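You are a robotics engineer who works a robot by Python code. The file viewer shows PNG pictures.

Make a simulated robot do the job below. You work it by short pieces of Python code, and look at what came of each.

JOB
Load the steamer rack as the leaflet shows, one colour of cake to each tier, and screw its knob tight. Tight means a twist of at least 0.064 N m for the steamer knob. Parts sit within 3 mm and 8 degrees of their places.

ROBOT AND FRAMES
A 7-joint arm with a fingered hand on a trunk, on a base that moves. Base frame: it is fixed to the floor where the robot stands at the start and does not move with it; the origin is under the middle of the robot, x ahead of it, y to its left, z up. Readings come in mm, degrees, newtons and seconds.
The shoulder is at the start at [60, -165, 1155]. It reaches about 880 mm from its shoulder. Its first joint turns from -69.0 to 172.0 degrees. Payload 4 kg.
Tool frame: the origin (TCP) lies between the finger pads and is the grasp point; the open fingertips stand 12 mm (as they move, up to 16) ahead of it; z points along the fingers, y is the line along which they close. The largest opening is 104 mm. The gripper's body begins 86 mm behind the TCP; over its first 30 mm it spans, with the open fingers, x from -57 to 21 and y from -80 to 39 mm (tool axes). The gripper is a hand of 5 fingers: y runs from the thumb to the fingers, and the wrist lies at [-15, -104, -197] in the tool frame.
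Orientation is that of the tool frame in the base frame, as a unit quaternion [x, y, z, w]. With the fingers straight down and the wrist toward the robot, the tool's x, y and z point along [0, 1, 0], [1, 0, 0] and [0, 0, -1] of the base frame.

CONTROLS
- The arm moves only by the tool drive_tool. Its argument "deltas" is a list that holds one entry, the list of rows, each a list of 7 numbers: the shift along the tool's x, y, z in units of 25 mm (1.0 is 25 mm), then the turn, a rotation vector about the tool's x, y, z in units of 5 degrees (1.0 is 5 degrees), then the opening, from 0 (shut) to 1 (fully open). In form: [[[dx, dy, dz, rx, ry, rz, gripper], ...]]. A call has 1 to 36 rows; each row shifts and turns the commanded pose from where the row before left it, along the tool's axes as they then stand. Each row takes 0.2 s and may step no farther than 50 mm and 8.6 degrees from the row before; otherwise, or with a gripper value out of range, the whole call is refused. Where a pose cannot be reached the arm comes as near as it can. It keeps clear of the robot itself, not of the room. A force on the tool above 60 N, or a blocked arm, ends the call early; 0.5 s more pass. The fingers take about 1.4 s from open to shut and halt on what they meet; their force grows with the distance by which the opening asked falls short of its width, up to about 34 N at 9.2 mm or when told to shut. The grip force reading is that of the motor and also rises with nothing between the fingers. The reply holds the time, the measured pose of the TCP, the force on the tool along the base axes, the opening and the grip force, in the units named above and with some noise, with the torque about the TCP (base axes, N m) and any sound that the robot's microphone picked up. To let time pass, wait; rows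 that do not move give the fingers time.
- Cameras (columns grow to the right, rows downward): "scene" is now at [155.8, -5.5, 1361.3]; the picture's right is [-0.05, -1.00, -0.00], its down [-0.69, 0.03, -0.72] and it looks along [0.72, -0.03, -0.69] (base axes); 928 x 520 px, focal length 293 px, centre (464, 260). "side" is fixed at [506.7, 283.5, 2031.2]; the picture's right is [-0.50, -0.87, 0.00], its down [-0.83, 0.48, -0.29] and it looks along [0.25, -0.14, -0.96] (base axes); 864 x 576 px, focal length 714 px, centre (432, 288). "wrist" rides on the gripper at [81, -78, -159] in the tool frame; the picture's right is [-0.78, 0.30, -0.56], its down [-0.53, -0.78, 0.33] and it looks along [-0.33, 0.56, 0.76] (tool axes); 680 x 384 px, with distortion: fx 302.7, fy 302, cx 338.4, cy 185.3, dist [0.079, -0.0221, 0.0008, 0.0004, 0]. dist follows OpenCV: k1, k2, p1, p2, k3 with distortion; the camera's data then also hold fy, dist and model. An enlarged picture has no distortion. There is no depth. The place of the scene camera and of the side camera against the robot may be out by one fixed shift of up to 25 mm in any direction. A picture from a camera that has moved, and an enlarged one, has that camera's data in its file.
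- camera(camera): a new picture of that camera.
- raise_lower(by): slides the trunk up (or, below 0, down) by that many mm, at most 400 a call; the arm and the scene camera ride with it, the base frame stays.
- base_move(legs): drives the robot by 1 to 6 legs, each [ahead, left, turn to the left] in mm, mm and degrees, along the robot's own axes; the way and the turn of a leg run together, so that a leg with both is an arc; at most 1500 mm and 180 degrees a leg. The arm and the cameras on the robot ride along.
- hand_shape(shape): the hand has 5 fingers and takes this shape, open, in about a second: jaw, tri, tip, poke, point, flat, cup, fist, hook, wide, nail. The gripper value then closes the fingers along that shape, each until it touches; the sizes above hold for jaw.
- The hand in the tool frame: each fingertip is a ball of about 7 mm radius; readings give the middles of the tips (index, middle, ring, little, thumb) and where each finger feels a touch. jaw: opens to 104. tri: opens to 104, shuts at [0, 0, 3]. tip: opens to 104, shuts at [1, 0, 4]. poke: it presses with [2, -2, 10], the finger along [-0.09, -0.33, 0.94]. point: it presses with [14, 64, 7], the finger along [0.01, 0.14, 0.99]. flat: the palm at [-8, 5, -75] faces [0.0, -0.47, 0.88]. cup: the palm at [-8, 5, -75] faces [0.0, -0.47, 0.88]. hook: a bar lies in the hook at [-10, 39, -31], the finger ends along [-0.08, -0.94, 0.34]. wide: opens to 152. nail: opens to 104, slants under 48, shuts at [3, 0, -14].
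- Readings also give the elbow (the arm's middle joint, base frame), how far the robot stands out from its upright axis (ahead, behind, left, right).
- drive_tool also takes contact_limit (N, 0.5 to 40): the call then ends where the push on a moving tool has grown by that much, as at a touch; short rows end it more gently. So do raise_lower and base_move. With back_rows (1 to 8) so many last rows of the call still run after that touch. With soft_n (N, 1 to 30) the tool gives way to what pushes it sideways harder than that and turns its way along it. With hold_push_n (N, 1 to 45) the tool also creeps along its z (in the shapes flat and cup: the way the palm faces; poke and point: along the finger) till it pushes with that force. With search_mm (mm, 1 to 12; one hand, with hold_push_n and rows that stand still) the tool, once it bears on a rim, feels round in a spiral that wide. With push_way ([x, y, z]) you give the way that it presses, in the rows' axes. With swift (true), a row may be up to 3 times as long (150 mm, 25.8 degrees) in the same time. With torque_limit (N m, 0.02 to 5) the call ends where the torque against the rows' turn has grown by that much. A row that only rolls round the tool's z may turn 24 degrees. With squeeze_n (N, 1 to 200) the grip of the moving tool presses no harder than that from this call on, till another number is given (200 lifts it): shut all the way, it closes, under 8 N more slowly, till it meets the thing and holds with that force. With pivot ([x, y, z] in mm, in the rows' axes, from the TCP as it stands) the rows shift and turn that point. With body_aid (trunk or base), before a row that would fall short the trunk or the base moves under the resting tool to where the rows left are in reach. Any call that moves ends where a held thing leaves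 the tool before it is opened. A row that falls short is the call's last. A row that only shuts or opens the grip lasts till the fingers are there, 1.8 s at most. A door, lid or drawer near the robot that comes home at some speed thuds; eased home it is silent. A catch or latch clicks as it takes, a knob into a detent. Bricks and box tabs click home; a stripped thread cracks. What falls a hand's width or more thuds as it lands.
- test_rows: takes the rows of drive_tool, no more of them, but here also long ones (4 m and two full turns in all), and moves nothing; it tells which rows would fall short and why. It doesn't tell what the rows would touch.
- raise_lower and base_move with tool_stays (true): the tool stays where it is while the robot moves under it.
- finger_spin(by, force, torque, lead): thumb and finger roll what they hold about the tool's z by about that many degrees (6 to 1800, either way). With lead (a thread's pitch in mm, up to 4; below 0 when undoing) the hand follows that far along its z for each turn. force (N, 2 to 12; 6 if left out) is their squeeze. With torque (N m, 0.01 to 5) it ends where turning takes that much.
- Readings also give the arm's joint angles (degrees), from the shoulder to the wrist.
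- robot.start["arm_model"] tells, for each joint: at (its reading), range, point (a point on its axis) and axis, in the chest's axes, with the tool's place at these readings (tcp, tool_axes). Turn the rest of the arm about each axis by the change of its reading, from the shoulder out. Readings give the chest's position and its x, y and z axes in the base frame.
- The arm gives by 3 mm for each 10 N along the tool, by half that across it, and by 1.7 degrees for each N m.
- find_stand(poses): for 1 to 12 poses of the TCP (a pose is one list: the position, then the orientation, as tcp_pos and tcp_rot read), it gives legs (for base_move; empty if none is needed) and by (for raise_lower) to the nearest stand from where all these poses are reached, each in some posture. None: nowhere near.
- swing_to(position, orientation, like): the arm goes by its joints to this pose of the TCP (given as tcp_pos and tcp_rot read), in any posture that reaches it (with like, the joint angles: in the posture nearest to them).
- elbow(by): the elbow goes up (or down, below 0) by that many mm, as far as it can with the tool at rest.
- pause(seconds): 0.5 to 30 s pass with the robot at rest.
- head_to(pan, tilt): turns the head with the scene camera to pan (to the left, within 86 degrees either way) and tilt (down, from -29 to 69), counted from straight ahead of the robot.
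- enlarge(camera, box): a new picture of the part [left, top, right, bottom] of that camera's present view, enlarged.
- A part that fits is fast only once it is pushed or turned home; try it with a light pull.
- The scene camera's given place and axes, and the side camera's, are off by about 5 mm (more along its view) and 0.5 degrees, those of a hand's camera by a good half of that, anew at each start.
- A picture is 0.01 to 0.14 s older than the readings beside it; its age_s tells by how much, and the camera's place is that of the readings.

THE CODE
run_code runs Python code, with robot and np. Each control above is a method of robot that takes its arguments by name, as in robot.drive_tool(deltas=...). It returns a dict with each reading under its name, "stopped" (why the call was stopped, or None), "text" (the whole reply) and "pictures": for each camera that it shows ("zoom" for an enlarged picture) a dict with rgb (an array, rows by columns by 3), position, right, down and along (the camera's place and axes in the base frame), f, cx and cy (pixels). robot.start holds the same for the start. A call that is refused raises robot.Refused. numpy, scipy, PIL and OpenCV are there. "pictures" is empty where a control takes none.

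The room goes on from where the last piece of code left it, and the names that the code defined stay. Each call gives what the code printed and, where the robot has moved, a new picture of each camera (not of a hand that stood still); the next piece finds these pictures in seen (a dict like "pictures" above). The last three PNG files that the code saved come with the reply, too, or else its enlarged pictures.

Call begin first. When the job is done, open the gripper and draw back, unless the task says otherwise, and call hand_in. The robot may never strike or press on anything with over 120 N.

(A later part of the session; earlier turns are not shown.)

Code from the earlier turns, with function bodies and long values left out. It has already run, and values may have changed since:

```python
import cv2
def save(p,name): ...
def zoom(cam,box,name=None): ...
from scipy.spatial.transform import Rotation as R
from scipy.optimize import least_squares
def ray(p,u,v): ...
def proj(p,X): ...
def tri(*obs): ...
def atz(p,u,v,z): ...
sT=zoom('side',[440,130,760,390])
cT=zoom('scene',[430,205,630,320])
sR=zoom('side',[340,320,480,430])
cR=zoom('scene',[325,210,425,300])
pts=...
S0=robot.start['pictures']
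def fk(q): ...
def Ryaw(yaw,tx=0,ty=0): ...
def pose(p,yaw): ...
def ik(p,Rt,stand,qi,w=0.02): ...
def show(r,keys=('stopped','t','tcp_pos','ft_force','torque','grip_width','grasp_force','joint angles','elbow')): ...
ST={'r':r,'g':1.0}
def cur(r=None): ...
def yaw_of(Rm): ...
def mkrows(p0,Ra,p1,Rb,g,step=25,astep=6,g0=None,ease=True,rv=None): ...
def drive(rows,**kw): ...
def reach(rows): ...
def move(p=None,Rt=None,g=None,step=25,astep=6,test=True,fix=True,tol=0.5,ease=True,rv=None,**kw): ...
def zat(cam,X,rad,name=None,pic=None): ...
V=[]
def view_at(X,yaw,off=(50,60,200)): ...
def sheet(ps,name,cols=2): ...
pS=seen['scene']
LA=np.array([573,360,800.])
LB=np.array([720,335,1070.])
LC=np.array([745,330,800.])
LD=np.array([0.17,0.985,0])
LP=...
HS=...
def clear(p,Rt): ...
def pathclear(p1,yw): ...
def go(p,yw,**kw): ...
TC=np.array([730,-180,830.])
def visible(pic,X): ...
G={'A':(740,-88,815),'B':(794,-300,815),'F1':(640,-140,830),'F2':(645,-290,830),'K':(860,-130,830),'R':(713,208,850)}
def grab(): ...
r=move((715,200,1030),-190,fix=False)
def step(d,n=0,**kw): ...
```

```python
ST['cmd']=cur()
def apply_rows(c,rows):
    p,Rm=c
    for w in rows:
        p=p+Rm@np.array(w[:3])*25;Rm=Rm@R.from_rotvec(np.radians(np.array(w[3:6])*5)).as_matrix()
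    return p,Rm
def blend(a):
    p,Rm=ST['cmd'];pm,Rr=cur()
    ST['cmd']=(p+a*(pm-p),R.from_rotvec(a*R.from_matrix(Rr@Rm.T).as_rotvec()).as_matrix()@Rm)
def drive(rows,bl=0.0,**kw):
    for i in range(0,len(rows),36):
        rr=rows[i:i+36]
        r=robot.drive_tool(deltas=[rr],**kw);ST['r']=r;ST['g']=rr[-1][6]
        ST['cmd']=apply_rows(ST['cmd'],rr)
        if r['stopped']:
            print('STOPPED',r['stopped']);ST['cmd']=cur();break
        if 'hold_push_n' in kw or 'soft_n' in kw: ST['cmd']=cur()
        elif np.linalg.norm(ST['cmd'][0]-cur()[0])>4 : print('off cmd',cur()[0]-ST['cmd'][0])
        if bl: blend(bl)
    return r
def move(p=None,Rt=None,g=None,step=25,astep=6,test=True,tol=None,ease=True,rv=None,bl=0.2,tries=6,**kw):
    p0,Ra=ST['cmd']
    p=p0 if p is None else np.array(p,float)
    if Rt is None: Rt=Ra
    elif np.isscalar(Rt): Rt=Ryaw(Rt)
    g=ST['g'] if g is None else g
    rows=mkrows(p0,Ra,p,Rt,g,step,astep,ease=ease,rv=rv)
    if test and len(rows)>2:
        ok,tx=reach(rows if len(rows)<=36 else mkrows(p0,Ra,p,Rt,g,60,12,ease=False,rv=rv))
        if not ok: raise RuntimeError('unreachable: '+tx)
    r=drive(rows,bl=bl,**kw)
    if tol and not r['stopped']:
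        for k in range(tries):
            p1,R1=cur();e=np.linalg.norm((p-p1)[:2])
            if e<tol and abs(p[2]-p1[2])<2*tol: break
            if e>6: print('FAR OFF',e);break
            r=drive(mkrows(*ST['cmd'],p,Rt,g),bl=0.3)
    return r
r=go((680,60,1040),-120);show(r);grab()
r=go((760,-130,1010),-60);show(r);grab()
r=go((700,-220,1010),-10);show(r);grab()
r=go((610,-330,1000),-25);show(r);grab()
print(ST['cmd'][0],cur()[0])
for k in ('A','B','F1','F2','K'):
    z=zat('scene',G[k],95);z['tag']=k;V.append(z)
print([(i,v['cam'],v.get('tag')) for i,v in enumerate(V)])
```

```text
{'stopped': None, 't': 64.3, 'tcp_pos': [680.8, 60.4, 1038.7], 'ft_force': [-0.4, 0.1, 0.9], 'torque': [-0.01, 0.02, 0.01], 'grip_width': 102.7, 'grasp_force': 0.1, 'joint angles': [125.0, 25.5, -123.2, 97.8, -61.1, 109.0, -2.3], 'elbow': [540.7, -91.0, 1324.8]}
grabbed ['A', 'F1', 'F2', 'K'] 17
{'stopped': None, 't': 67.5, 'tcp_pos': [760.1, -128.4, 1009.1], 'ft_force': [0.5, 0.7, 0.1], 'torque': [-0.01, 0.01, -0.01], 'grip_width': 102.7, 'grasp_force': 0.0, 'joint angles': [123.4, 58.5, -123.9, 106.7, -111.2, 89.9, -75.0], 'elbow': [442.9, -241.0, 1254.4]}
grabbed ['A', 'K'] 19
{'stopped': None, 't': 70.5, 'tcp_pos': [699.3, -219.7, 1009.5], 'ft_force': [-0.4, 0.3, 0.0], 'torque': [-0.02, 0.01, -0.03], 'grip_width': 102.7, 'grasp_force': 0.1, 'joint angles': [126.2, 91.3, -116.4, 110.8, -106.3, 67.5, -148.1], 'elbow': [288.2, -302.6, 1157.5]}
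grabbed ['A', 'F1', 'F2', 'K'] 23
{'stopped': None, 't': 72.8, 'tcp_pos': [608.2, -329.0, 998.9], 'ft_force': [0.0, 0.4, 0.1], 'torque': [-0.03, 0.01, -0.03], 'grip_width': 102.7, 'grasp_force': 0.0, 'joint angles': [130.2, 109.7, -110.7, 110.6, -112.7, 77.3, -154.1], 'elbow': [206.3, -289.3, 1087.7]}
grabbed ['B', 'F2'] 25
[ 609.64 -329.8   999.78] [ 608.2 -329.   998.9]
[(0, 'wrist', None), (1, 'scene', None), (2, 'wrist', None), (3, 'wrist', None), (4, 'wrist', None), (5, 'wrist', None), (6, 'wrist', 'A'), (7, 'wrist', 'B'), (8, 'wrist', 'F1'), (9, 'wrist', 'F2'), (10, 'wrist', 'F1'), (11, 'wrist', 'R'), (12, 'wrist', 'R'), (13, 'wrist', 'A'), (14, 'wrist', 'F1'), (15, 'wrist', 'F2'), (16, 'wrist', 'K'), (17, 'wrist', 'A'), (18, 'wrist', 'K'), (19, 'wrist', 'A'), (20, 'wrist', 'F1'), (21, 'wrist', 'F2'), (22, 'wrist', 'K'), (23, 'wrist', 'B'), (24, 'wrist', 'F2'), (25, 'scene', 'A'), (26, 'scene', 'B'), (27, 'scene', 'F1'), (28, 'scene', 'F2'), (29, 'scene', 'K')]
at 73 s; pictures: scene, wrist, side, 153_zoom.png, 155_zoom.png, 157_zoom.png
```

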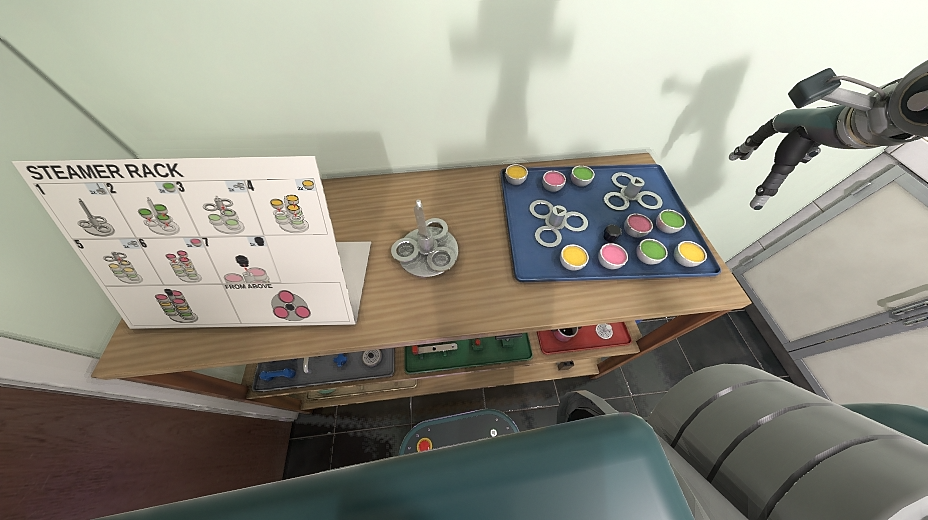

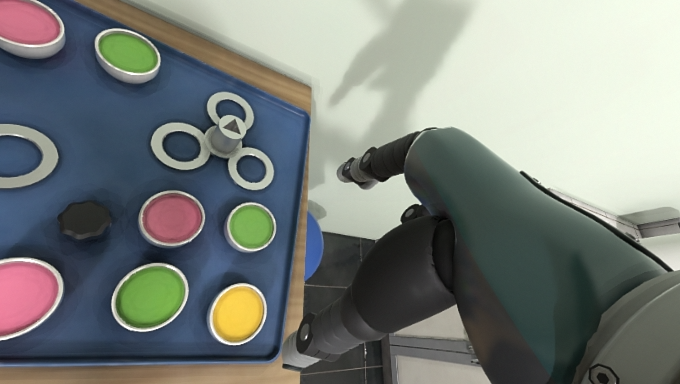

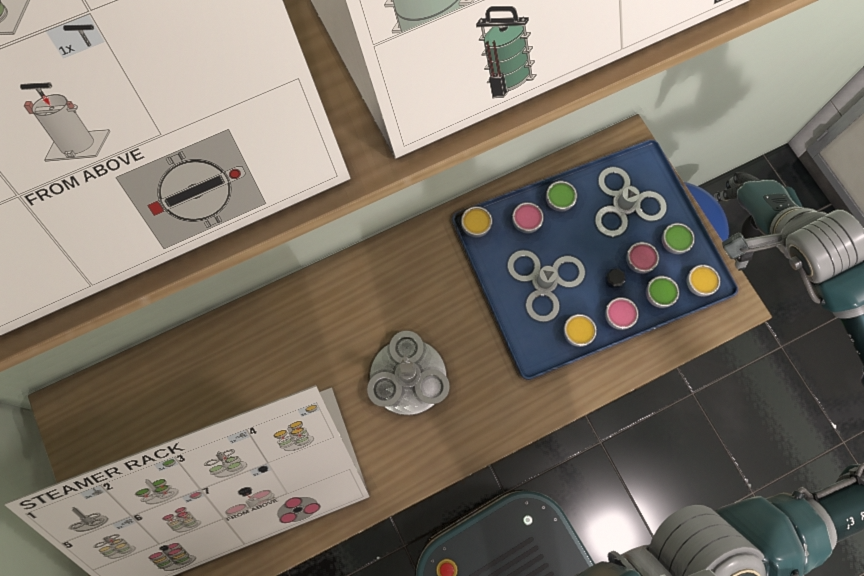

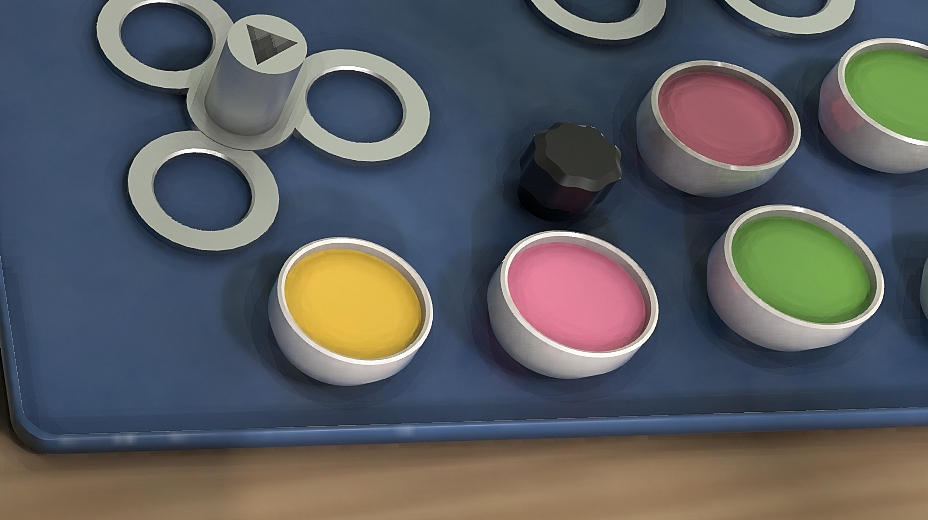

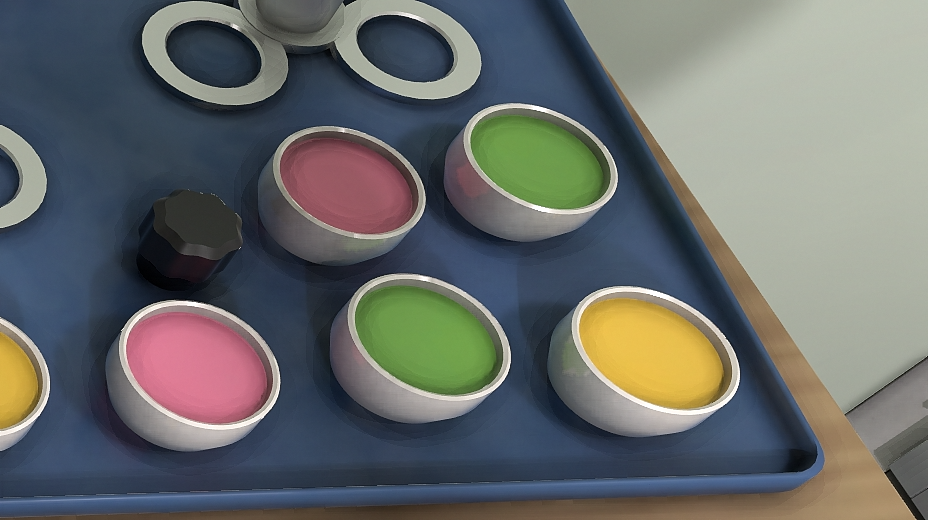

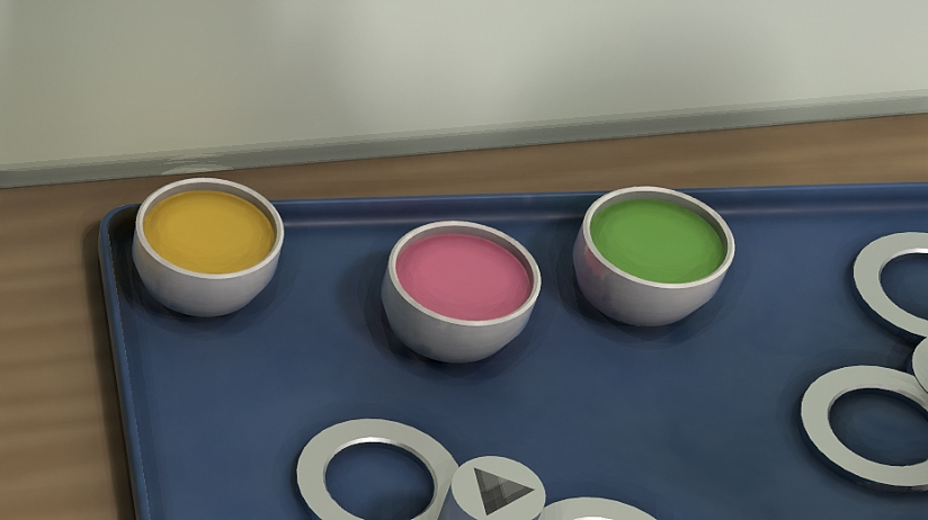

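```python
from scipy import ndimage as ni
def ortho(p,C,half=40,res=0.2,Rm=None):
    n=int(2*half/res)+1;s=np.linspace(-half,half,n)
    a,b=np.meshgrid(s,s)   # col a -> -y ; row b -> -x
    ex,ey=(np.array([1.,0,0]),np.array([0,1.,0])) if Rm is None else (Rm[:,0],Rm[:,1])
    X=np.array(C,float)-a.reshape(-1,1)*ey-b.reshape(-1,1)*ex
    uv=proj(p,X).astype(np.float32)
    return cv2.remap(p['rgb'],uv[:,0].reshape(n,n),uv[:,1].reshape(n,n),cv2.INTER_LINEAR)
def edgefit(p,C,edges,search=8,ang=None):
    """edges: list of (radius,sign) sign=+1 if brighter outward. returns centre at same z, score"""
    im=p['rgb'].astype(np.float32);gr=im.min(2)*0.7+im.mean(2)*0.3
    C=np.array(C,float);half=max(e[0] for e in edges)+search+3;res=0.2
    o=ortho(dict(p,rgb=gr),C,half,res);m=ortho(dict(p,rgb=np.ones_like(gr)),C,half,res)
    m=ni.minimum_filter(m,7)>0.99
    o=ni.gaussian_filter(o,1.5);gy,gx=np.gradient(o);mag=np.hypot(gx,gy)+1e-6
    w=np.minimum(mag,3.0)*0.5+np.sqrt(mag)*0.5;w=w/mag*m;gx*=w;gy*=w
    th=np.radians(np.arange(0,360,3) if ang is None else np.array(ang));dc=-np.sin(th);dr=-np.cos(th)
    c0=(o.shape[0]-1)/2
    def sc(ds):
        s=0
        for rr,sg in edges:
            cc=c0+(ds[:,0:1]+rr*dc)/res;rw=c0+(ds[:,1:2]+rr*dr)/res
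            s=s+sg*(ni.map_coordinates(gx,[rw,cc],order=1)*dc+ni.map_coordinates(gy,[rw,cc],order=1)*dr).mean(1)
        return s/len(edges)
    b=np.zeros(2)
    for rng,st in ((search,0.4),(0.5,0.05)):
        s=np.arange(-rng,rng+1e-6,st);ds=np.stack(np.meshgrid(s,s),-1).reshape(-1,2)+b
        v=sc(ds);b=ds[v.argmax()]
    return C+[-b[1],-b[0],0],float(v.max())
def radial(p,C,r0=10,r1=32):
    im=p['rgb'].astype(np.float32);gr=im.min(2)*0.7+im.mean(2)*0.3
    rs=np.arange(r0,r1,0.1);th=np.radians(np.arange(0,360,3))
    X=np.array(C)+np.stack([np.outer(rs,np.cos(th)),np.outer(rs,np.sin(th)),np.zeros((len(rs),len(th)))],-1).reshape(-1,3)
    uv=proj(p,X);v=ni.map_coordinates(gr,[uv[:,1],uv[:,0]],order=1).reshape(len(rs),-1)
    d=np.gradient(ni.gaussian_filter1d(v.mean(1),1.5));return round(rs[d.argmax()],1),round(rs[d.argmin()],1)
sT['cam']='side';sR['cam']='side'
for nm,C,e in [('y2',(631,-86,836),[(24.8,1),(27,-1)]),('g2',(615,-249,836),[(24.8,1),(27,-1)]),('A1',(704,-60,809),[(17.5,1),(27.5,-1)])]:
    for v in (sT,V[8],V[27],V[6]):
        c,s=edgefit(v,C,e);print(nm,c,round(s,2),radial(v,c))
for v in (sR,V[0],V[2],V[3],V[12]):
    c,s=edgefit(v,(711,256,827),[(17.5,1),(27.5,-1)]);print(c,round(s,2),radial(v,c))
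```

```text
y2 [629.85 -81.2  836.  ] 3.25 (np.float64(24.7), np.float64(27.3))
y2 [624.75 -87.65 836.  ] 0.22 (np.float64(10.1), np.float64(16.6))
y2 [628.55 -90.6  836.  ] 3.84 (np.float64(24.7), np.float64(27.1))
y2 [638.85 -77.5  836.  ] 0.19 (np.float64(24.9), np.float64(18.0))
g2 [ 615.9 -245.1  836. ] 3.25 (np.float64(24.6), np.float64(27.3))
g2 [ 611.2  -241.45  836.  ] 0.08 (np.float64(30.2), np.float64(15.9))
g2 [ 614.2 -254.8  836. ] 3.8 (np.float64(24.7), np.float64(27.1))
g2 [ 623.5 -240.5  836. ] 0.0 (np.float64(10.0), np.float64(10.0))
A1 [701.65 -57.6  809.  ] 1.24 (np.float64(17.7), np.float64(27.3))
A1 [712.25 -61.35 809.  ] 0.2 (np.float64(12.3), np.float64(27.3))
A1 [703.5 -64.2 809. ] 1.14 (np.float64(17.2), np.float64(27.3))
A1 [706.4 -53.7 809. ] 0.25 (np.float64(17.3), np.float64(24.4))
[710.95 260.35 827.  ] 1.07 (np.float64(17.3), np.float64(27.6))
[712.15 250.65 827.  ] 0.21 (np.float64(29.4), np.float64(10.9))
[713.3  256.85 827.  ] 0.25 (np.float64(19.2), np.float64(10.3))
[716.8 255.7 827. ] 0.23 (np.float64(17.6), np.float64(10.6))
[719.05 261.3  827.  ] 0.18 (np.float64(17.4), np.float64(13.7))
at 73 s; pictures: none, as the robot has not moved
```

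```python
print(tri((V[0],337,204),(V[2],351,152),(V[3],442,160),(V[12],431,113)))
print('r1',tri((V[0],368,180),(V[2],374,225),(V[3],334,153),(V[12],262,226)))
print('r2',tri((V[0],188,248),(V[2],214,164),(V[3],280,302),(V[12],396,181)))
print('r3',tri((V[0],341,340),(V[2],233,333),(V[3],439,261),(V[12],302,84)))
print('tA',tri((V[4],264,258),(V[5],210,289)),'tB',tri((V[4],400,93),(V[5],100,50)),'knob',tri((V[4],397,245),(V[5],261,173)))
```

```text
(array([689.31, 205.62, 957.54]), [1.8, 0.5, 1.4, 1.7])
r1 (array([731.15, 184.11, 821.19]), [2.2, 0.8, 1.2, 0.8])
r2 (array([687.09, 252.67, 819.92]), [1.6, 1.2, 1.7, 1.4])
r3 (array([648.99, 179.73, 819.34]), [1.6, 0.4, 1.4, 0.8])
tA (array([717.94, -91.98, 842.52]), [1.1, 1.1]) tB (array([ 771.49, -310.31,  840.71]), [0.7, 0.7]) knob (array([ 658.32, -192.56,  836.96]), [0.5, 0.5])
at 73 s; pictures: none, as the robot has not moved
```

```python
SH=np.array([-24,-3.,-5]);LP=LP+SH
def clear(p,Rt):
    if np.isscalar(Rt): Rt=Ryaw(Rt)
    dl=dw=1e9
    for c,rr in HS:
        X=p+Rt@np.array(c,float)
        dl=min(dl,np.linalg.norm(LP-X,axis=1).min()-rr);dw=min(dw,940+0.06*X[1]-X[0]-rr)
    return round(dl),round(dw)
OB={}
for k,(a,b) in pts.items():
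    if k[0] in 'ypg': OB[k]=tri((sT,*a),(cT,*b))[0]+SH;OB[k][2]=830
OB['A1']=np.array([703.9,-60.5,809])+SH;OB['A2']=np.array([733.3,-135.2,809])+SH;OB['A3']=np.array([783,-72,809.])+SH
OB['B1']=np.array([776.6,-257.6,809])+SH;OB['B2']=np.array([764.5,-337,809])+SH;OB['B3']=np.array([839,-308,809.])+SH
OB['r1']=np.array([731.2,184.1,820]);OB['r2']=np.array([687.1,252.7,820]);OB['r3']=np.array([649,179.7,820])
ECUP=[(24.7,1),(27.2,-1)];ERING=[(17.5,1),(27.4,-1)]
CAL={'wrist':np.zeros(6),'scene':np.r_[SH+[0,3,0],0,0,0],'side':np.r_[SH+[0,-4,0],0,0,0]}
def corr(p,cal=None):
    cam=p['cam'];c=(cal or CAL)[cam]
    A=np.array([p['right'],p['down'],p['along']],float).T
    u,_,vt=np.linalg.svd(A);A=u@vt
    q=dict(p);A2=A@R.from_rotvec(np.radians(c[3:6])).as_matrix()
    q['right'],q['down'],q['along']=A2.T
    q['position']=np.array(p['position'])+(A@c[:3] if cam=='wrist' else c[:3])
    return q
cT['cam']='scene';cR['cam']='scene'
VV=V+[sT,sR]
def detect(search):
    O=[]
    for i,v in enumerate(VV):
        q=corr(v);H,W=v['rgb'].shape[:2]
        for k,X in OB.items():
            if (X-q['position'])@q['along']<50: continue
            th=np.radians(np.arange(0,360,20));uv=proj(q,X+27*np.c_[np.cos(th),np.sin(th),0*th])
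            if ((uv[:,0]>0)&(uv[:,0]<W)&(uv[:,1]>0)&(uv[:,1]<H)).mean()<0.95: continue
            c,s=edgefit(q,X,ECUP if k[0] in 'ypg' else ERING,search)
            if s>(1.5 if k[0] in 'ypg' else 0.55): O.append((i,k,proj(q,c)[0],s,c-X))
    return O
def BA(O):
    ks=list(OB)
    def unpack(x):
        return {'wrist':x[0:6],'scene':x[6:12],'side':x[12:18]},{k:x[18+3*j:21+3*j] for j,k in enumerate(ks)}
    def f(x):
        cal,ob=unpack(x);res=[];Q={}
        for i,k,uv,s,_ in O:
            if i not in Q: Q[i]=corr(VV[i],cal)
            q=Q[i];d=(ob[k]-q['position'])@q['along']
            res.append((proj(q,ob[k])[0]-uv)*d/q['f'])
        pri=[x[0:3]/3*0.4,x[3:6]/0.3*0.4,x[9:12]/0.5*0.4,x[15:18]/0.5*0.4,(x[6:9]-x[12:15])/8*0.4]
        return np.concatenate(res+pri)
    x0=np.concatenate([CAL['wrist'],CAL['scene'],CAL['side']]+[OB[k] for k in ks])
    s=least_squares(f,x0,loss='soft_l1',f_scale=0.5)
    cal,ob=unpack(s.x);CAL.update(cal);OB.update(ob);return s.fun[:2*len(O)].reshape(-1,2)
O=detect(7);print(len(O));e=BA(O);print(np.sqrt((e**2).mean()),np.median(abs(e)))
O=detect(3);print(len(O));e=BA(O);print(np.sqrt((e**2).mean()),np.median(abs(e)))
print(CAL)
for k in OB: print(k,OB[k],sum(o[1]==k for o in O))
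for i in sorted(set(o[0] for o in O)):
    ee=np.array([e[j] for j,o in enumerate(O) if o[0]==i]);print(i,VV[i]['cam'],len(ee),ee.mean(0),ee.std(0))
```

```text
155
0.9760207830686328 0.32041913884116624
152
0.7489891967723733 0.25660357813580004
{'wrist': array([ 3.2 , -0.93,  1.05,  0.04, -0.05,  0.08]), 'scene': array([-22.81,   2.6 ,  -2.97,   0.51,   0.15,   0.12]), 'side': array([-26.51,   6.78, -13.81,   0.73,   0.6 ,   0.24])}
y1 [867.26 -39.83 840.63] 3
p1 [ 828.2  -123.32  840.21] 7
g1 [ 833.04 -198.81  840.56] 8
y2 [607.88 -88.7  838.86] 9
p2 [ 596.51 -167.92  838.95] 10
g2 [ 592.7  -251.41  839.75] 9
y3 [ 573.42 -325.65  839.97] 8
p3 [ 661.88 -257.85  839.95] 12
g3 [ 659.39 -333.51  840.46] 8
A1 [678.87 -64.39 814.82] 10
A2 [ 708.91 -139.12  813.61] 13
A3 [760.   -76.17 814.46] 8
B1 [ 750.24 -258.5   815.53] 12
B2 [ 738.3  -337.59  815.82] 10
B3 [ 814.84 -308.24  816.05] 6
r1 [731.43 182.95 831.23] 7
r2 [688.04 250.1  831.19] 7
r3 [649.66 177.37 835.15] 5
0 wrist 2 [0.12 0.01] [0.04 0.01]
1 scene 3 [-0.55  0.1 ] [0.74 0.32]
2 wrist 2 [ 1.36 -0.71] [1.2 0.2]
3 wrist 3 [-0.09  0.47] [0.15 0.52]
4 wrist 13 [-0.81 -0.31] [0.76 0.71]
5 wrist 11 [-0.28 -0.01] [0.32 0.38]
6 wrist 4 [-0.35  0.18] [0.2  0.22]
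7 wrist 6 [-0.19  0.  ] [0.12 0.49]
8 wrist 3 [-0.36 -0.13] [0.42 0.27]
9 wrist 4 [-0.21 -0.38] [0.13 0.07]
10 wrist 3 [ 0.47 -1.14] [0.51 0.26]
11 wrist 3 [0.24 1.19] [0.08 1.39]
12 wrist 3 [-1.46 -1.69] [0.52 0.36]
13 wrist 5 [0.23 0.44] [0.16 0.25]
14 wrist 3 [0.26 0.36] [0.15 0.29]
15 wrist 3 [0.84 0.09] [0.05 0.06]
16 wrist 9 [0.61 0.15] [0.19 0.44]
17 wrist 2 [0.96 0.87] [0.66 0.8 ]
18 wrist 4 [ 0.81 -0.08] [0.73 0.19]
19 wrist 6 [0.34 0.46] [0.62 0.98]
20 wrist 6 [ 0.62 -0.09] [0.79 0.22]
21 wrist 3 [0.42 0.97] [0.49 1.17]
22 wrist 3 [0.04 0.11] [0.18 0.17]
23 wrist 3 [-1.28  0.23] [1.28 0.6 ]
24 wrist 3 [-1.48  0.07] [0.65 0.1 ]
25 scene 3 [2.04 0.41] [1.17 0.68]
26 scene 5 [ 0.09 -0.02] [0.55 0.16]
27 scene 6 [-0.02 -0.1 ] [0.14 0.2 ]
28 scene 7 [0.02 0.01] [0.18 0.1 ]
29 scene 3 [-0.2   0.02] [0.12 0.14]
30 side 15 [ 0.01 -0.08] [0.5  0.43]
31 side 3 [0.22 0.31] [0.28 0.6 ]
at 73 s; pictures: none, as the robot has not moved
```

```python
def circ(C,r,n=90):
    th=np.linspace(0,2*np.pi,n);return np.array(C)+r*np.c_[np.cos(th),np.sin(th),0*th]
def overlay(v,curves,col=(255,0,0),q=None):
    q=q or corr(v);im=v['rgb'].copy()
    for c in curves:
        if ((c-q['position'])@q['along']).min()<20: continue
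        uv=proj(q,c)
        if np.abs(uv).max()<5000: cv2.polylines(im,[np.round(uv*16).astype(np.int32)],False,col,1,cv2.LINE_AA,4)
    return im
def allc(): return [circ(X,rr) for k,X in OB.items() for rr,_ in (ECUP if k[0] in 'ypg' else ERING)]
sheet([overlay(VV[i],allc()) for i in (0,2,3,12,23,4)],'a.png')
r=go((640,50,950),-45);show(r)
r=go((640,50,840),-45);show(r)
r=move((640,50,795),step=2,ease=False,test=False,contact_limit=2,bl=0);print(r['text'])
r=move(cur()[0]+[0,0,15]);show(r)
```

```text
{'stopped': None, 't': 77.4, 'tcp_pos': [638.8, 50.3, 949.4], 'ft_force': [0.6, -0.4, -0.4], 'torque': [0.01, -0.04, -0.03], 'grip_width': 102.7, 'grasp_force': 0.0, 'joint angles': [115.0, 44.4, -117.5, 135.6, -111.5, 96.6, -45.9], 'elbow': [509.7, -184.2, 1250.0]}
{'stopped': None, 't': 79.4, 'tcp_pos': [640.6, 50.9, 838.0], 'ft_force': [0.1, -0.5, -0.6], 'torque': [0.03, 0.01, 0.01], 'grip_width': 102.7, 'grasp_force': 0.1, 'joint angles': [100.4, 40.2, -126.5, 131.2, -128.8, 91.4, -37.1], 'elbow': [543.5, -166.8, 1190.2]}
STOPPED stopped in row 15: the force on the tool changed by as much as was asked; the commanded pose now lies on the row's line, as far along as the tool got
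t: 82.9
tcp_pos: [641.5, 50.1, 815.9]
tcp_rot: [0.924, 0.382, 0.003, 0.0]
ft_force: [-0.1, -2.7, 0.6]
torque: [-0.03, -0.02, -0.04]
grip_width: 101.3
grasp_force: 0.1
shape: tri
fingertips: [[7.2, 59.6, 2.5], [-9.2, 58.8, 3.7], [-25.3, -6.7, -55.0], [-36.8, -7.8, -61.2], [0.3, -59.3, 1.6]]
touch: [[12.9, 55.8, 2.2], -, -, -, -]
joint angles: [97.2, 39.2, -127.8, 129.3, -132.1, 90.5, -35.6]
elbow: [548.0, -159.5, 1173.1]
joints allow a turn about the tool's z of: [250.0, -90.0]
trunk travel left (down, up): [-646.0, 264.0]
robot x, y, heading: [214.3, 205.3, 0.3]
stands out: [484.0, 240.0, 240.0, 448.0]
chest position: [217.9, 201.9, 1151.1]
chest axes: [[1.0, 0.0017, -0.0024], [-0.0017, 1.0, 0.0027], [0.0024, -0.0027, 1.0]]
head pan, tilt: [-10.0, 58.0]
stopped in row 15: the force on the tool changed by as much as was asked; the commanded pose now lies on the row's line, as far along as the tool got
{'stopped': None, 't': 83.8, 'tcp_pos': [640.2, 50.4, 830.8], 'ft_force': [0.8, 0.5, -0.6], 'torque': [-0.03, 0.01, 0.0], 'grip_width': 102.6, 'grasp_force': 0.1, 'joint angles': [99.1, 40.1, -126.8, 130.8, -130.1, 91.2, -36.8], 'elbow': [543.9, -165.5, 1180.4]}
at 84 s; pictures: scene, wrist, side, a.png
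```

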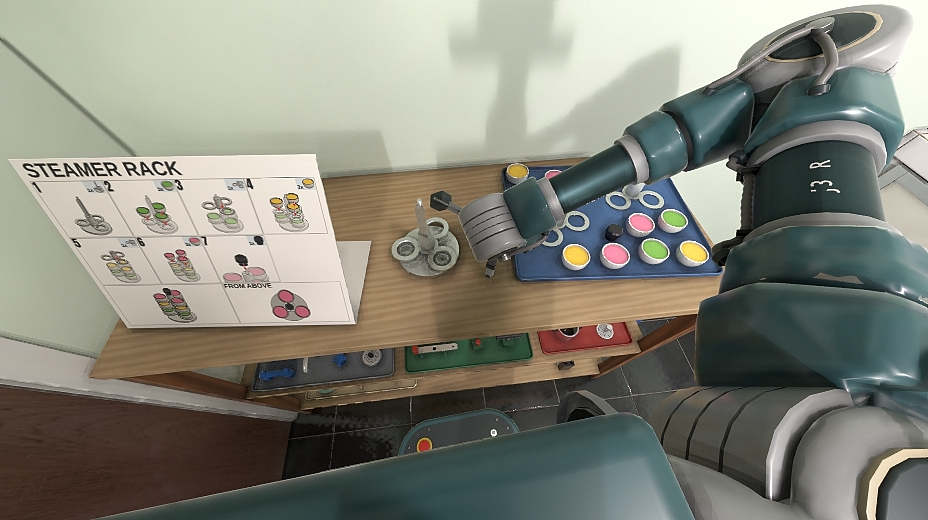

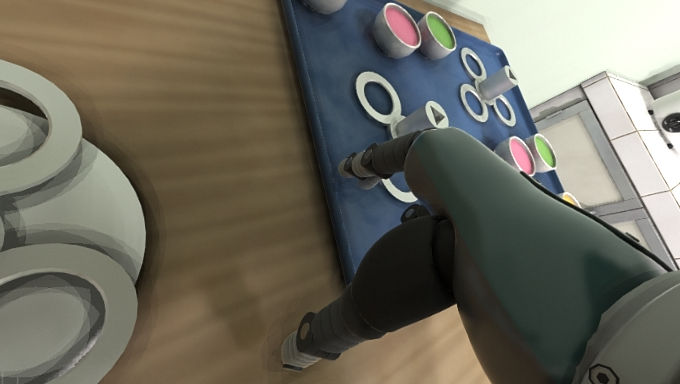

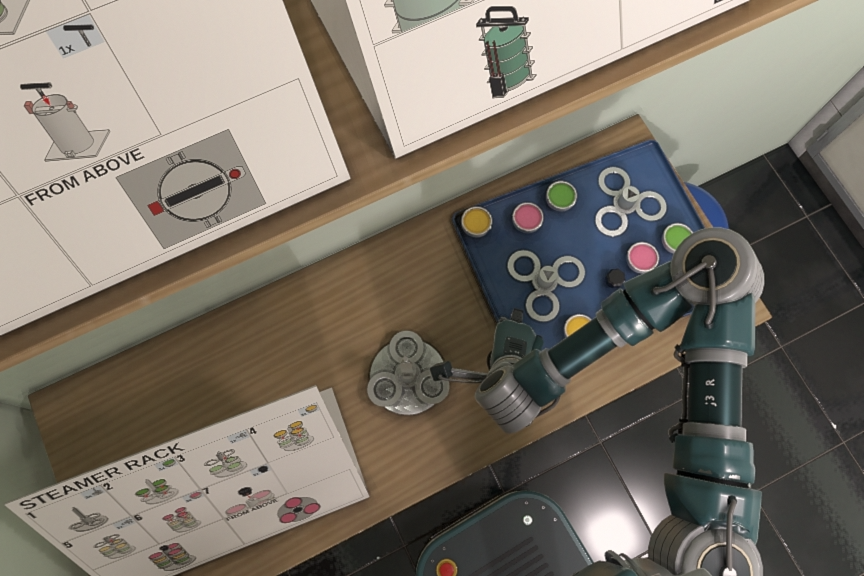

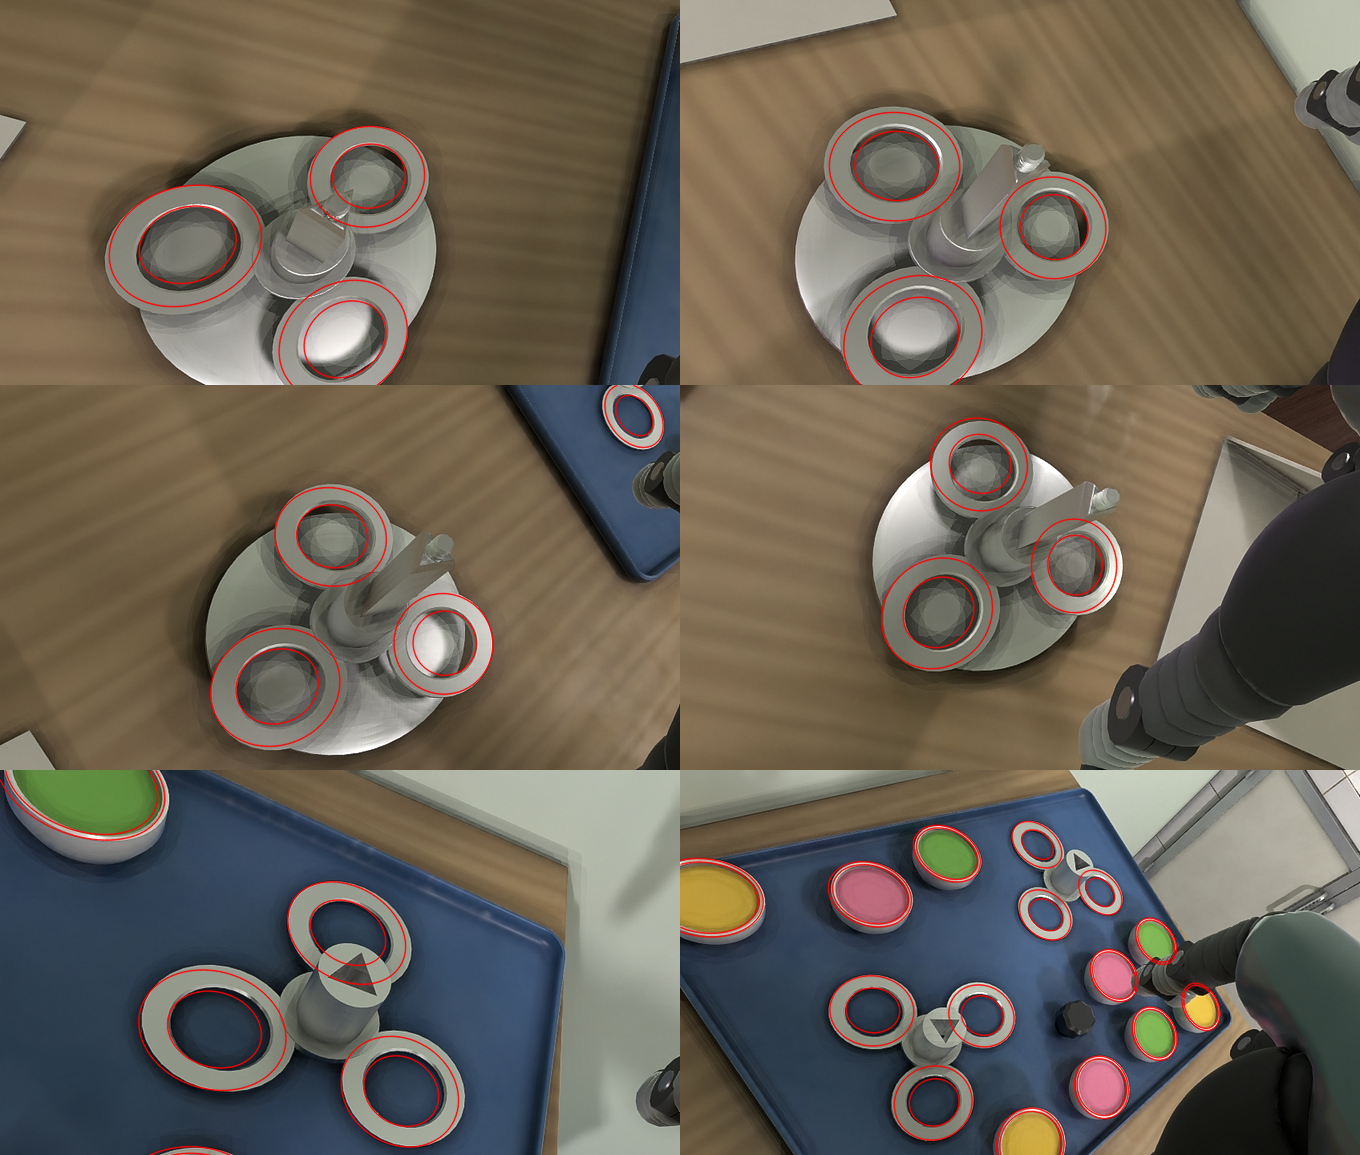

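```python
qs=corr(dict(seen['side'],cam='side'))
print('tray',[atz(qs,*uv,812).round(0) for uv in [(523,378),(453,213),(657,141),(737,294)]])
print('tray moved?',np.abs(seen['side']['rgb'][135:225,440:670].astype(float)-S0['side']['rgb'][135:225,440:670]).mean())
POST=np.array([689.5,204,0])
def clear(p,Rt):
    if np.isscalar(Rt): Rt=Ryaw(Rt)
    dl=dw=dp=1e9
    for j,(c,rr) in enumerate(HS):
        X=p+Rt@np.array(c,float)
        dl=min(dl,np.linalg.norm(LP-X,axis=1).min()-rr);dw=min(dw,940+0.06*X[1]-X[0]-rr)
        if j<3: dp=min(dp,np.linalg.norm(X-np.r_[POST[:2],min(X[2],965)])-rr-8)
    return round(dl),round(dw),round(dp)
def pathclear(p1,yw):
    p0,Ra=cur();Rb=Ryaw(yw) if np.isscalar(yw) else yw;rv=R.from_matrix(Rb@Ra.T).as_rotvec()
    return np.min([clear(p0+(np.array(p1)-p0)*s,R.from_rotvec(rv*s).as_matrix()@Ra) for s in np.linspace(0,1,15)],0)
r=go((630,55,860),-40)
r=go((610,70,850),0);show(r)
r=move((610,70,828));
r=move((610,70,795),step=1.5,ease=False,test=False,contact_limit=2.5,bl=0);print(r['text'])
x=robot.pause(seconds=0.6);print(x['ft_force'],x['tcp_pos'])
r=move(cur()[0]+[0,0,25],0);show(r)
```

```text
tray [array([589.,  35., 812.]), array([911., -18., 812.]), array([ 844., -430.,  812.]), array([ 525., -374.,  812.])]
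tray moved? 13.372995169082126
{'stopped': None, 't': 88.1, 'tcp_pos': [610.9, 70.9, 849.6], 'ft_force': [0.4, -0.4, 0.5], 'torque': [0.0, 0.0, 0.0], 'grip_width': 102.6, 'grasp_force': 0.0, 'joint angles': [96.7, 58.6, -122.8, 142.6, -148.9, 73.1, -81.3], 'elbow': [469.5, -241.4, 1157.1]}
STOPPED stopped in row 12: the force on the tool changed by as much as was asked; the commanded pose now lies on the row's line, as far along as the tool got
t: 91.8
tcp_pos: [610.5, 69.2, 810.7]
tcp_rot: [0.707, 0.707, 0.0, 0.0]
ft_force: [-0.2, -1.1, 1.9]
torque: [-0.02, -0.11, -0.01]
grip_width: 102.9
grasp_force: 0.1
shape: tri
fingertips: [[9.3, 57.2, 3.2], [-9.2, 58.8, 3.7], [-25.3, -6.7, -55.0], [-36.8, -7.8, -61.2], [0.3, -59.3, 1.6]]
touch: [-, [-10.6, 61.4, 11.9], -, -, -]
joint angles: [90.3, 56.6, -125.7, 138.8, -157.6, 71.1, -77.7]
elbow: [476.9, -236.1, 1139.1]
joints allow a turn about the tool's z of: [300.0, -50.0]
trunk travel left (down, up): [-647.0, 263.0]
robot x, y, heading: [214.3, 205.3, 0.3]
stands out: [471.0, 240.0, 240.0, 516.0]
chest position: [216.2, 201.9, 1152.4]
chest axes: [[1.0, 0.0017, -0.0015], [-0.0017, 1.0, 0.0028], [0.0015, -0.0028, 1.0]]
head pan, tilt: [-10.0, 58.0]
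stopped in row 12: the force on the tool changed by as much as was asked; the commanded pose now lies on the row's line, as far along as the tool got
[-1.4, -0.6, 0.8] [610.5, 69.3, 810.8]
{'stopped': None, 't': 93.2, 'tcp_pos': [609.7, 70.0, 838.3], 'ft_force': [0.5, 0.6, -0.7], 'torque': [-0.01, 0.03, 0.0], 'grip_width': 102.9, 'grasp_force': 0.1, 'joint angles': [93.9, 57.9, -123.9, 141.3, -152.5, 72.3, -80.0], 'elbow': [468.0, -239.2, 1154.5]}
at 93 s; pictures: scene, wrist, side
```

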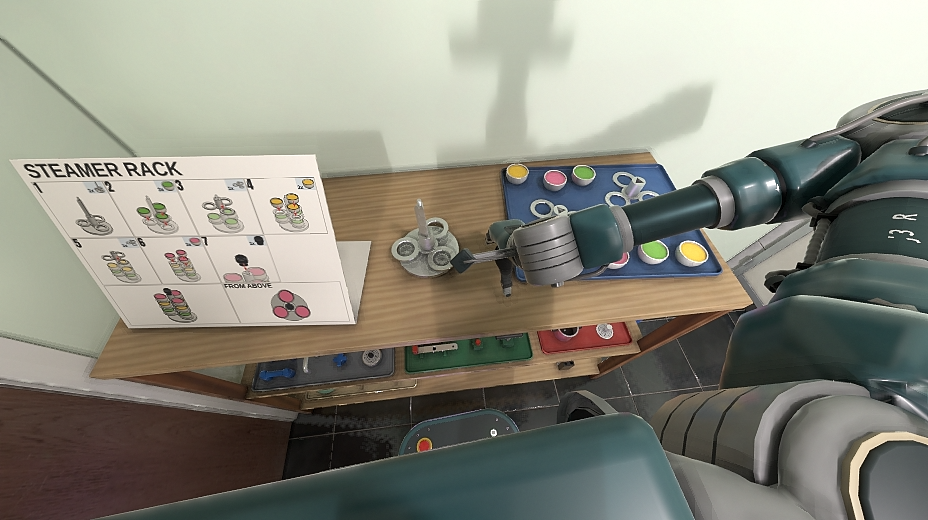

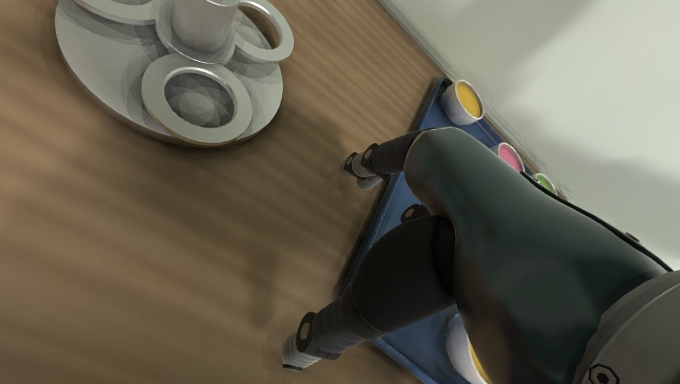

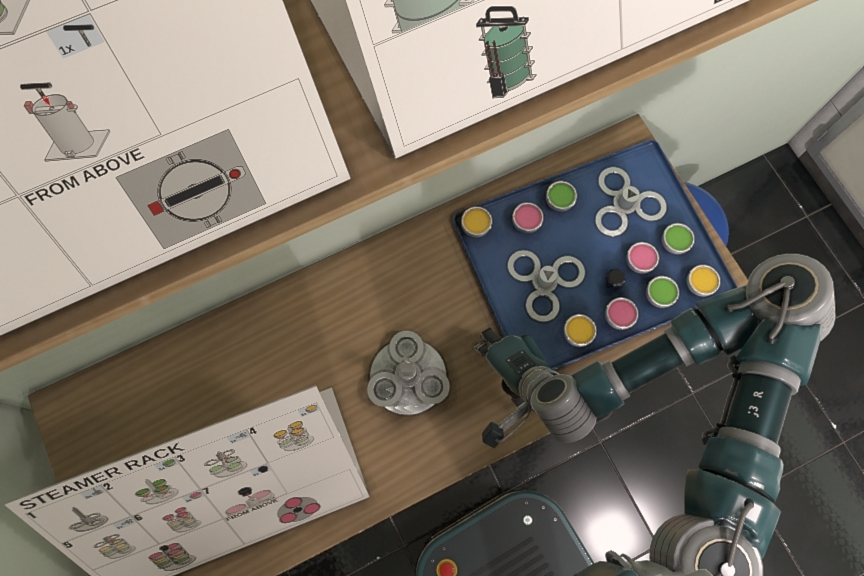

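```python
def full(tag='full'):
    z=zoom('wrist',[0,0,420,384]) if False else None
    out=[]
    for box in ([0,0,400,226],[0,158,400,384]):
        z=zoom('wrist',box);z['cam']='wrist';z['tcp']=cur();z['tag']=tag;V.append(z);out.append(z)
    return out
n0=len(V)
r=go((620,80,900),0);full()
r=go((620,40,960),-20)
for p,Rt in [((650,-150,930),Ryaw(-40)),((660,-200,950),Ryaw(-50,-25,0)),((660,-190,960),Ryaw(-60,0,22)),((660,-150,960),Ryaw(-70,0,-22)),((690,-180,930),Ryaw(-110,-15,0)),((690,-220,920),Ryaw(-150))]:
    try:
        r=go(p,Rt);show(r,('tcp_pos','joint angles','elbow'));full()
    except RuntimeError as e: print(str(e)[:300])
sheet(V[n0:],'a.png',3)
```

```text
Traceback (most recent call last):
  File "code22", line 10, in <module>
    r=go((620,40,960),-20)
  File "code13", line 23, in go
    return move(p,yw,**kw)
  File "code16", line 31, in move
    if not ok: raise RuntimeError('unreachable: '+tx)
               ^^^^^^^^^^^^^^^^^^^^^^^^^^^^^^^^^^^^^^
RuntimeError: unreachable: would fall short: row 3 (row 3: joint 4 at its end (1 is at the shoulder); short by 9.0 mm and 2.0 degrees; the last pose is in reach with the trunk moved by -50.0 mm; with body_aid the robot looks for a place from which the rows are in reach)
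fingertips at the last pose, as now bent (base frame): [[676.0, 29.0, 958.0], [672.0, 12.0, 957.0], [605.0, 19.0, 1016.0], [600.0, 8.0, 1022.0], [563.0, 61.0, 959.0]]
at 95 s; pictures: scene, wrist, side, 177_zoom.png, 178_zoom.png
```

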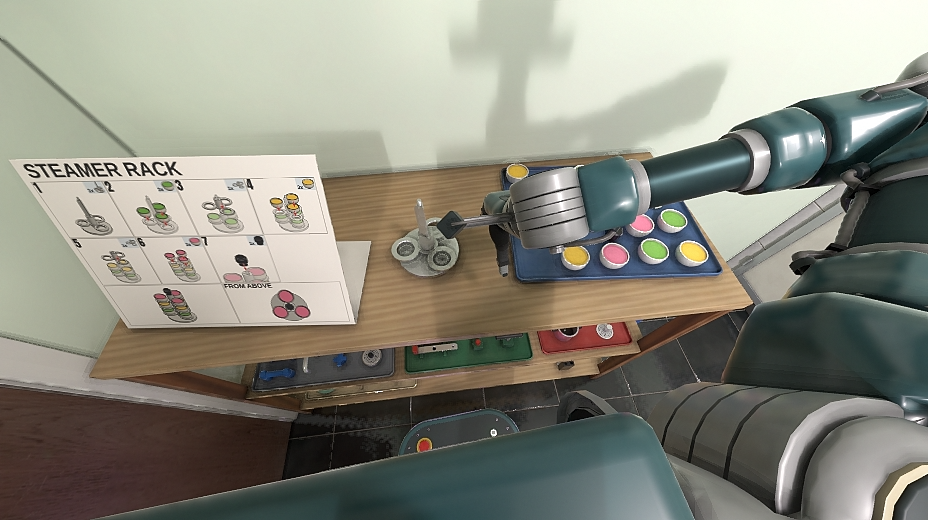

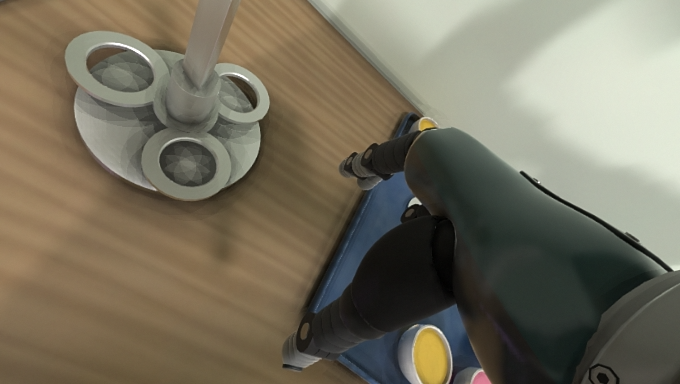

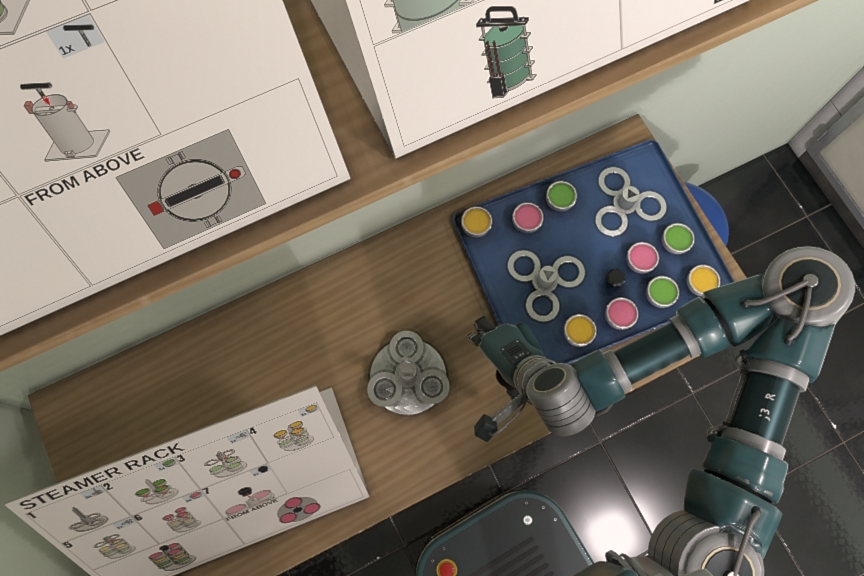

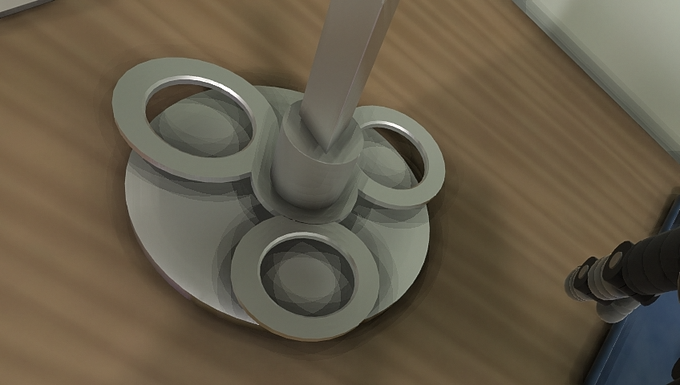

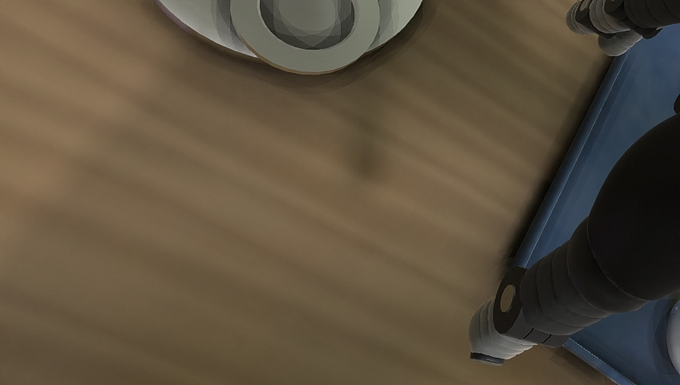

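```python
r=go((690,50,930),-20);full()
for p,Rt in [((660,-150,930),Ryaw(-40)),((660,-200,950),Ryaw(-50,-25,0)),((660,-190,960),Ryaw(-60,0,22)),((660,-150,960),Ryaw(-70,0,-22)),((690,-180,930),Ryaw(-110,-15,0)),((690,-220,920),Ryaw(-150))]:
    try:
        r=go(p,Rt);show(r,('tcp_pos','joint angles','elbow'));full()
    except RuntimeError as e: print(str(e)[:300])
sheet(V[n0+2:],'a.png',3)
```

```text
{'tcp_pos': [660.2, -148.7, 931.7], 'joint angles': [109.1, 84.5, -114.4, 128.9, -129.4, 82.5, -91.8], 'elbow': [325.9, -295.7, 1159.4]}
{'tcp_pos': [661.6, -198.3, 951.4], 'joint angles': [103.0, 85.9, -117.9, 135.5, -160.8, 93.9, -75.1], 'elbow': [319.9, -298.5, 1152.8]}
{'tcp_pos': [660.4, -189.5, 962.1], 'joint angles': [107.8, 97.6, -108.2, 130.8, -132.1, 75.8, -74.0], 'elbow': [251.2, -299.3, 1132.7]}
{'tcp_pos': [660.0, -149.1, 960.4], 'joint angles': [110.0, 60.7, -114.6, 110.7, -109.3, 114.2, -73.6], 'elbow': [446.9, -245.8, 1199.6]}
{'tcp_pos': [689.1, -180.4, 930.1], 'joint angles': [108.2, 52.4, -123.7, 99.6, -105.7, 116.2, -28.7], 'elbow': [492.0, -218.0, 1202.7]}
{'tcp_pos': [689.0, -221.4, 920.6], 'joint angles': [103.8, 57.8, -116.3, 80.0, -87.0, 113.6, -11.3], 'elbow': [466.5, -240.4, 1184.0]}
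at 111 s; pictures: scene, wrist, side
```

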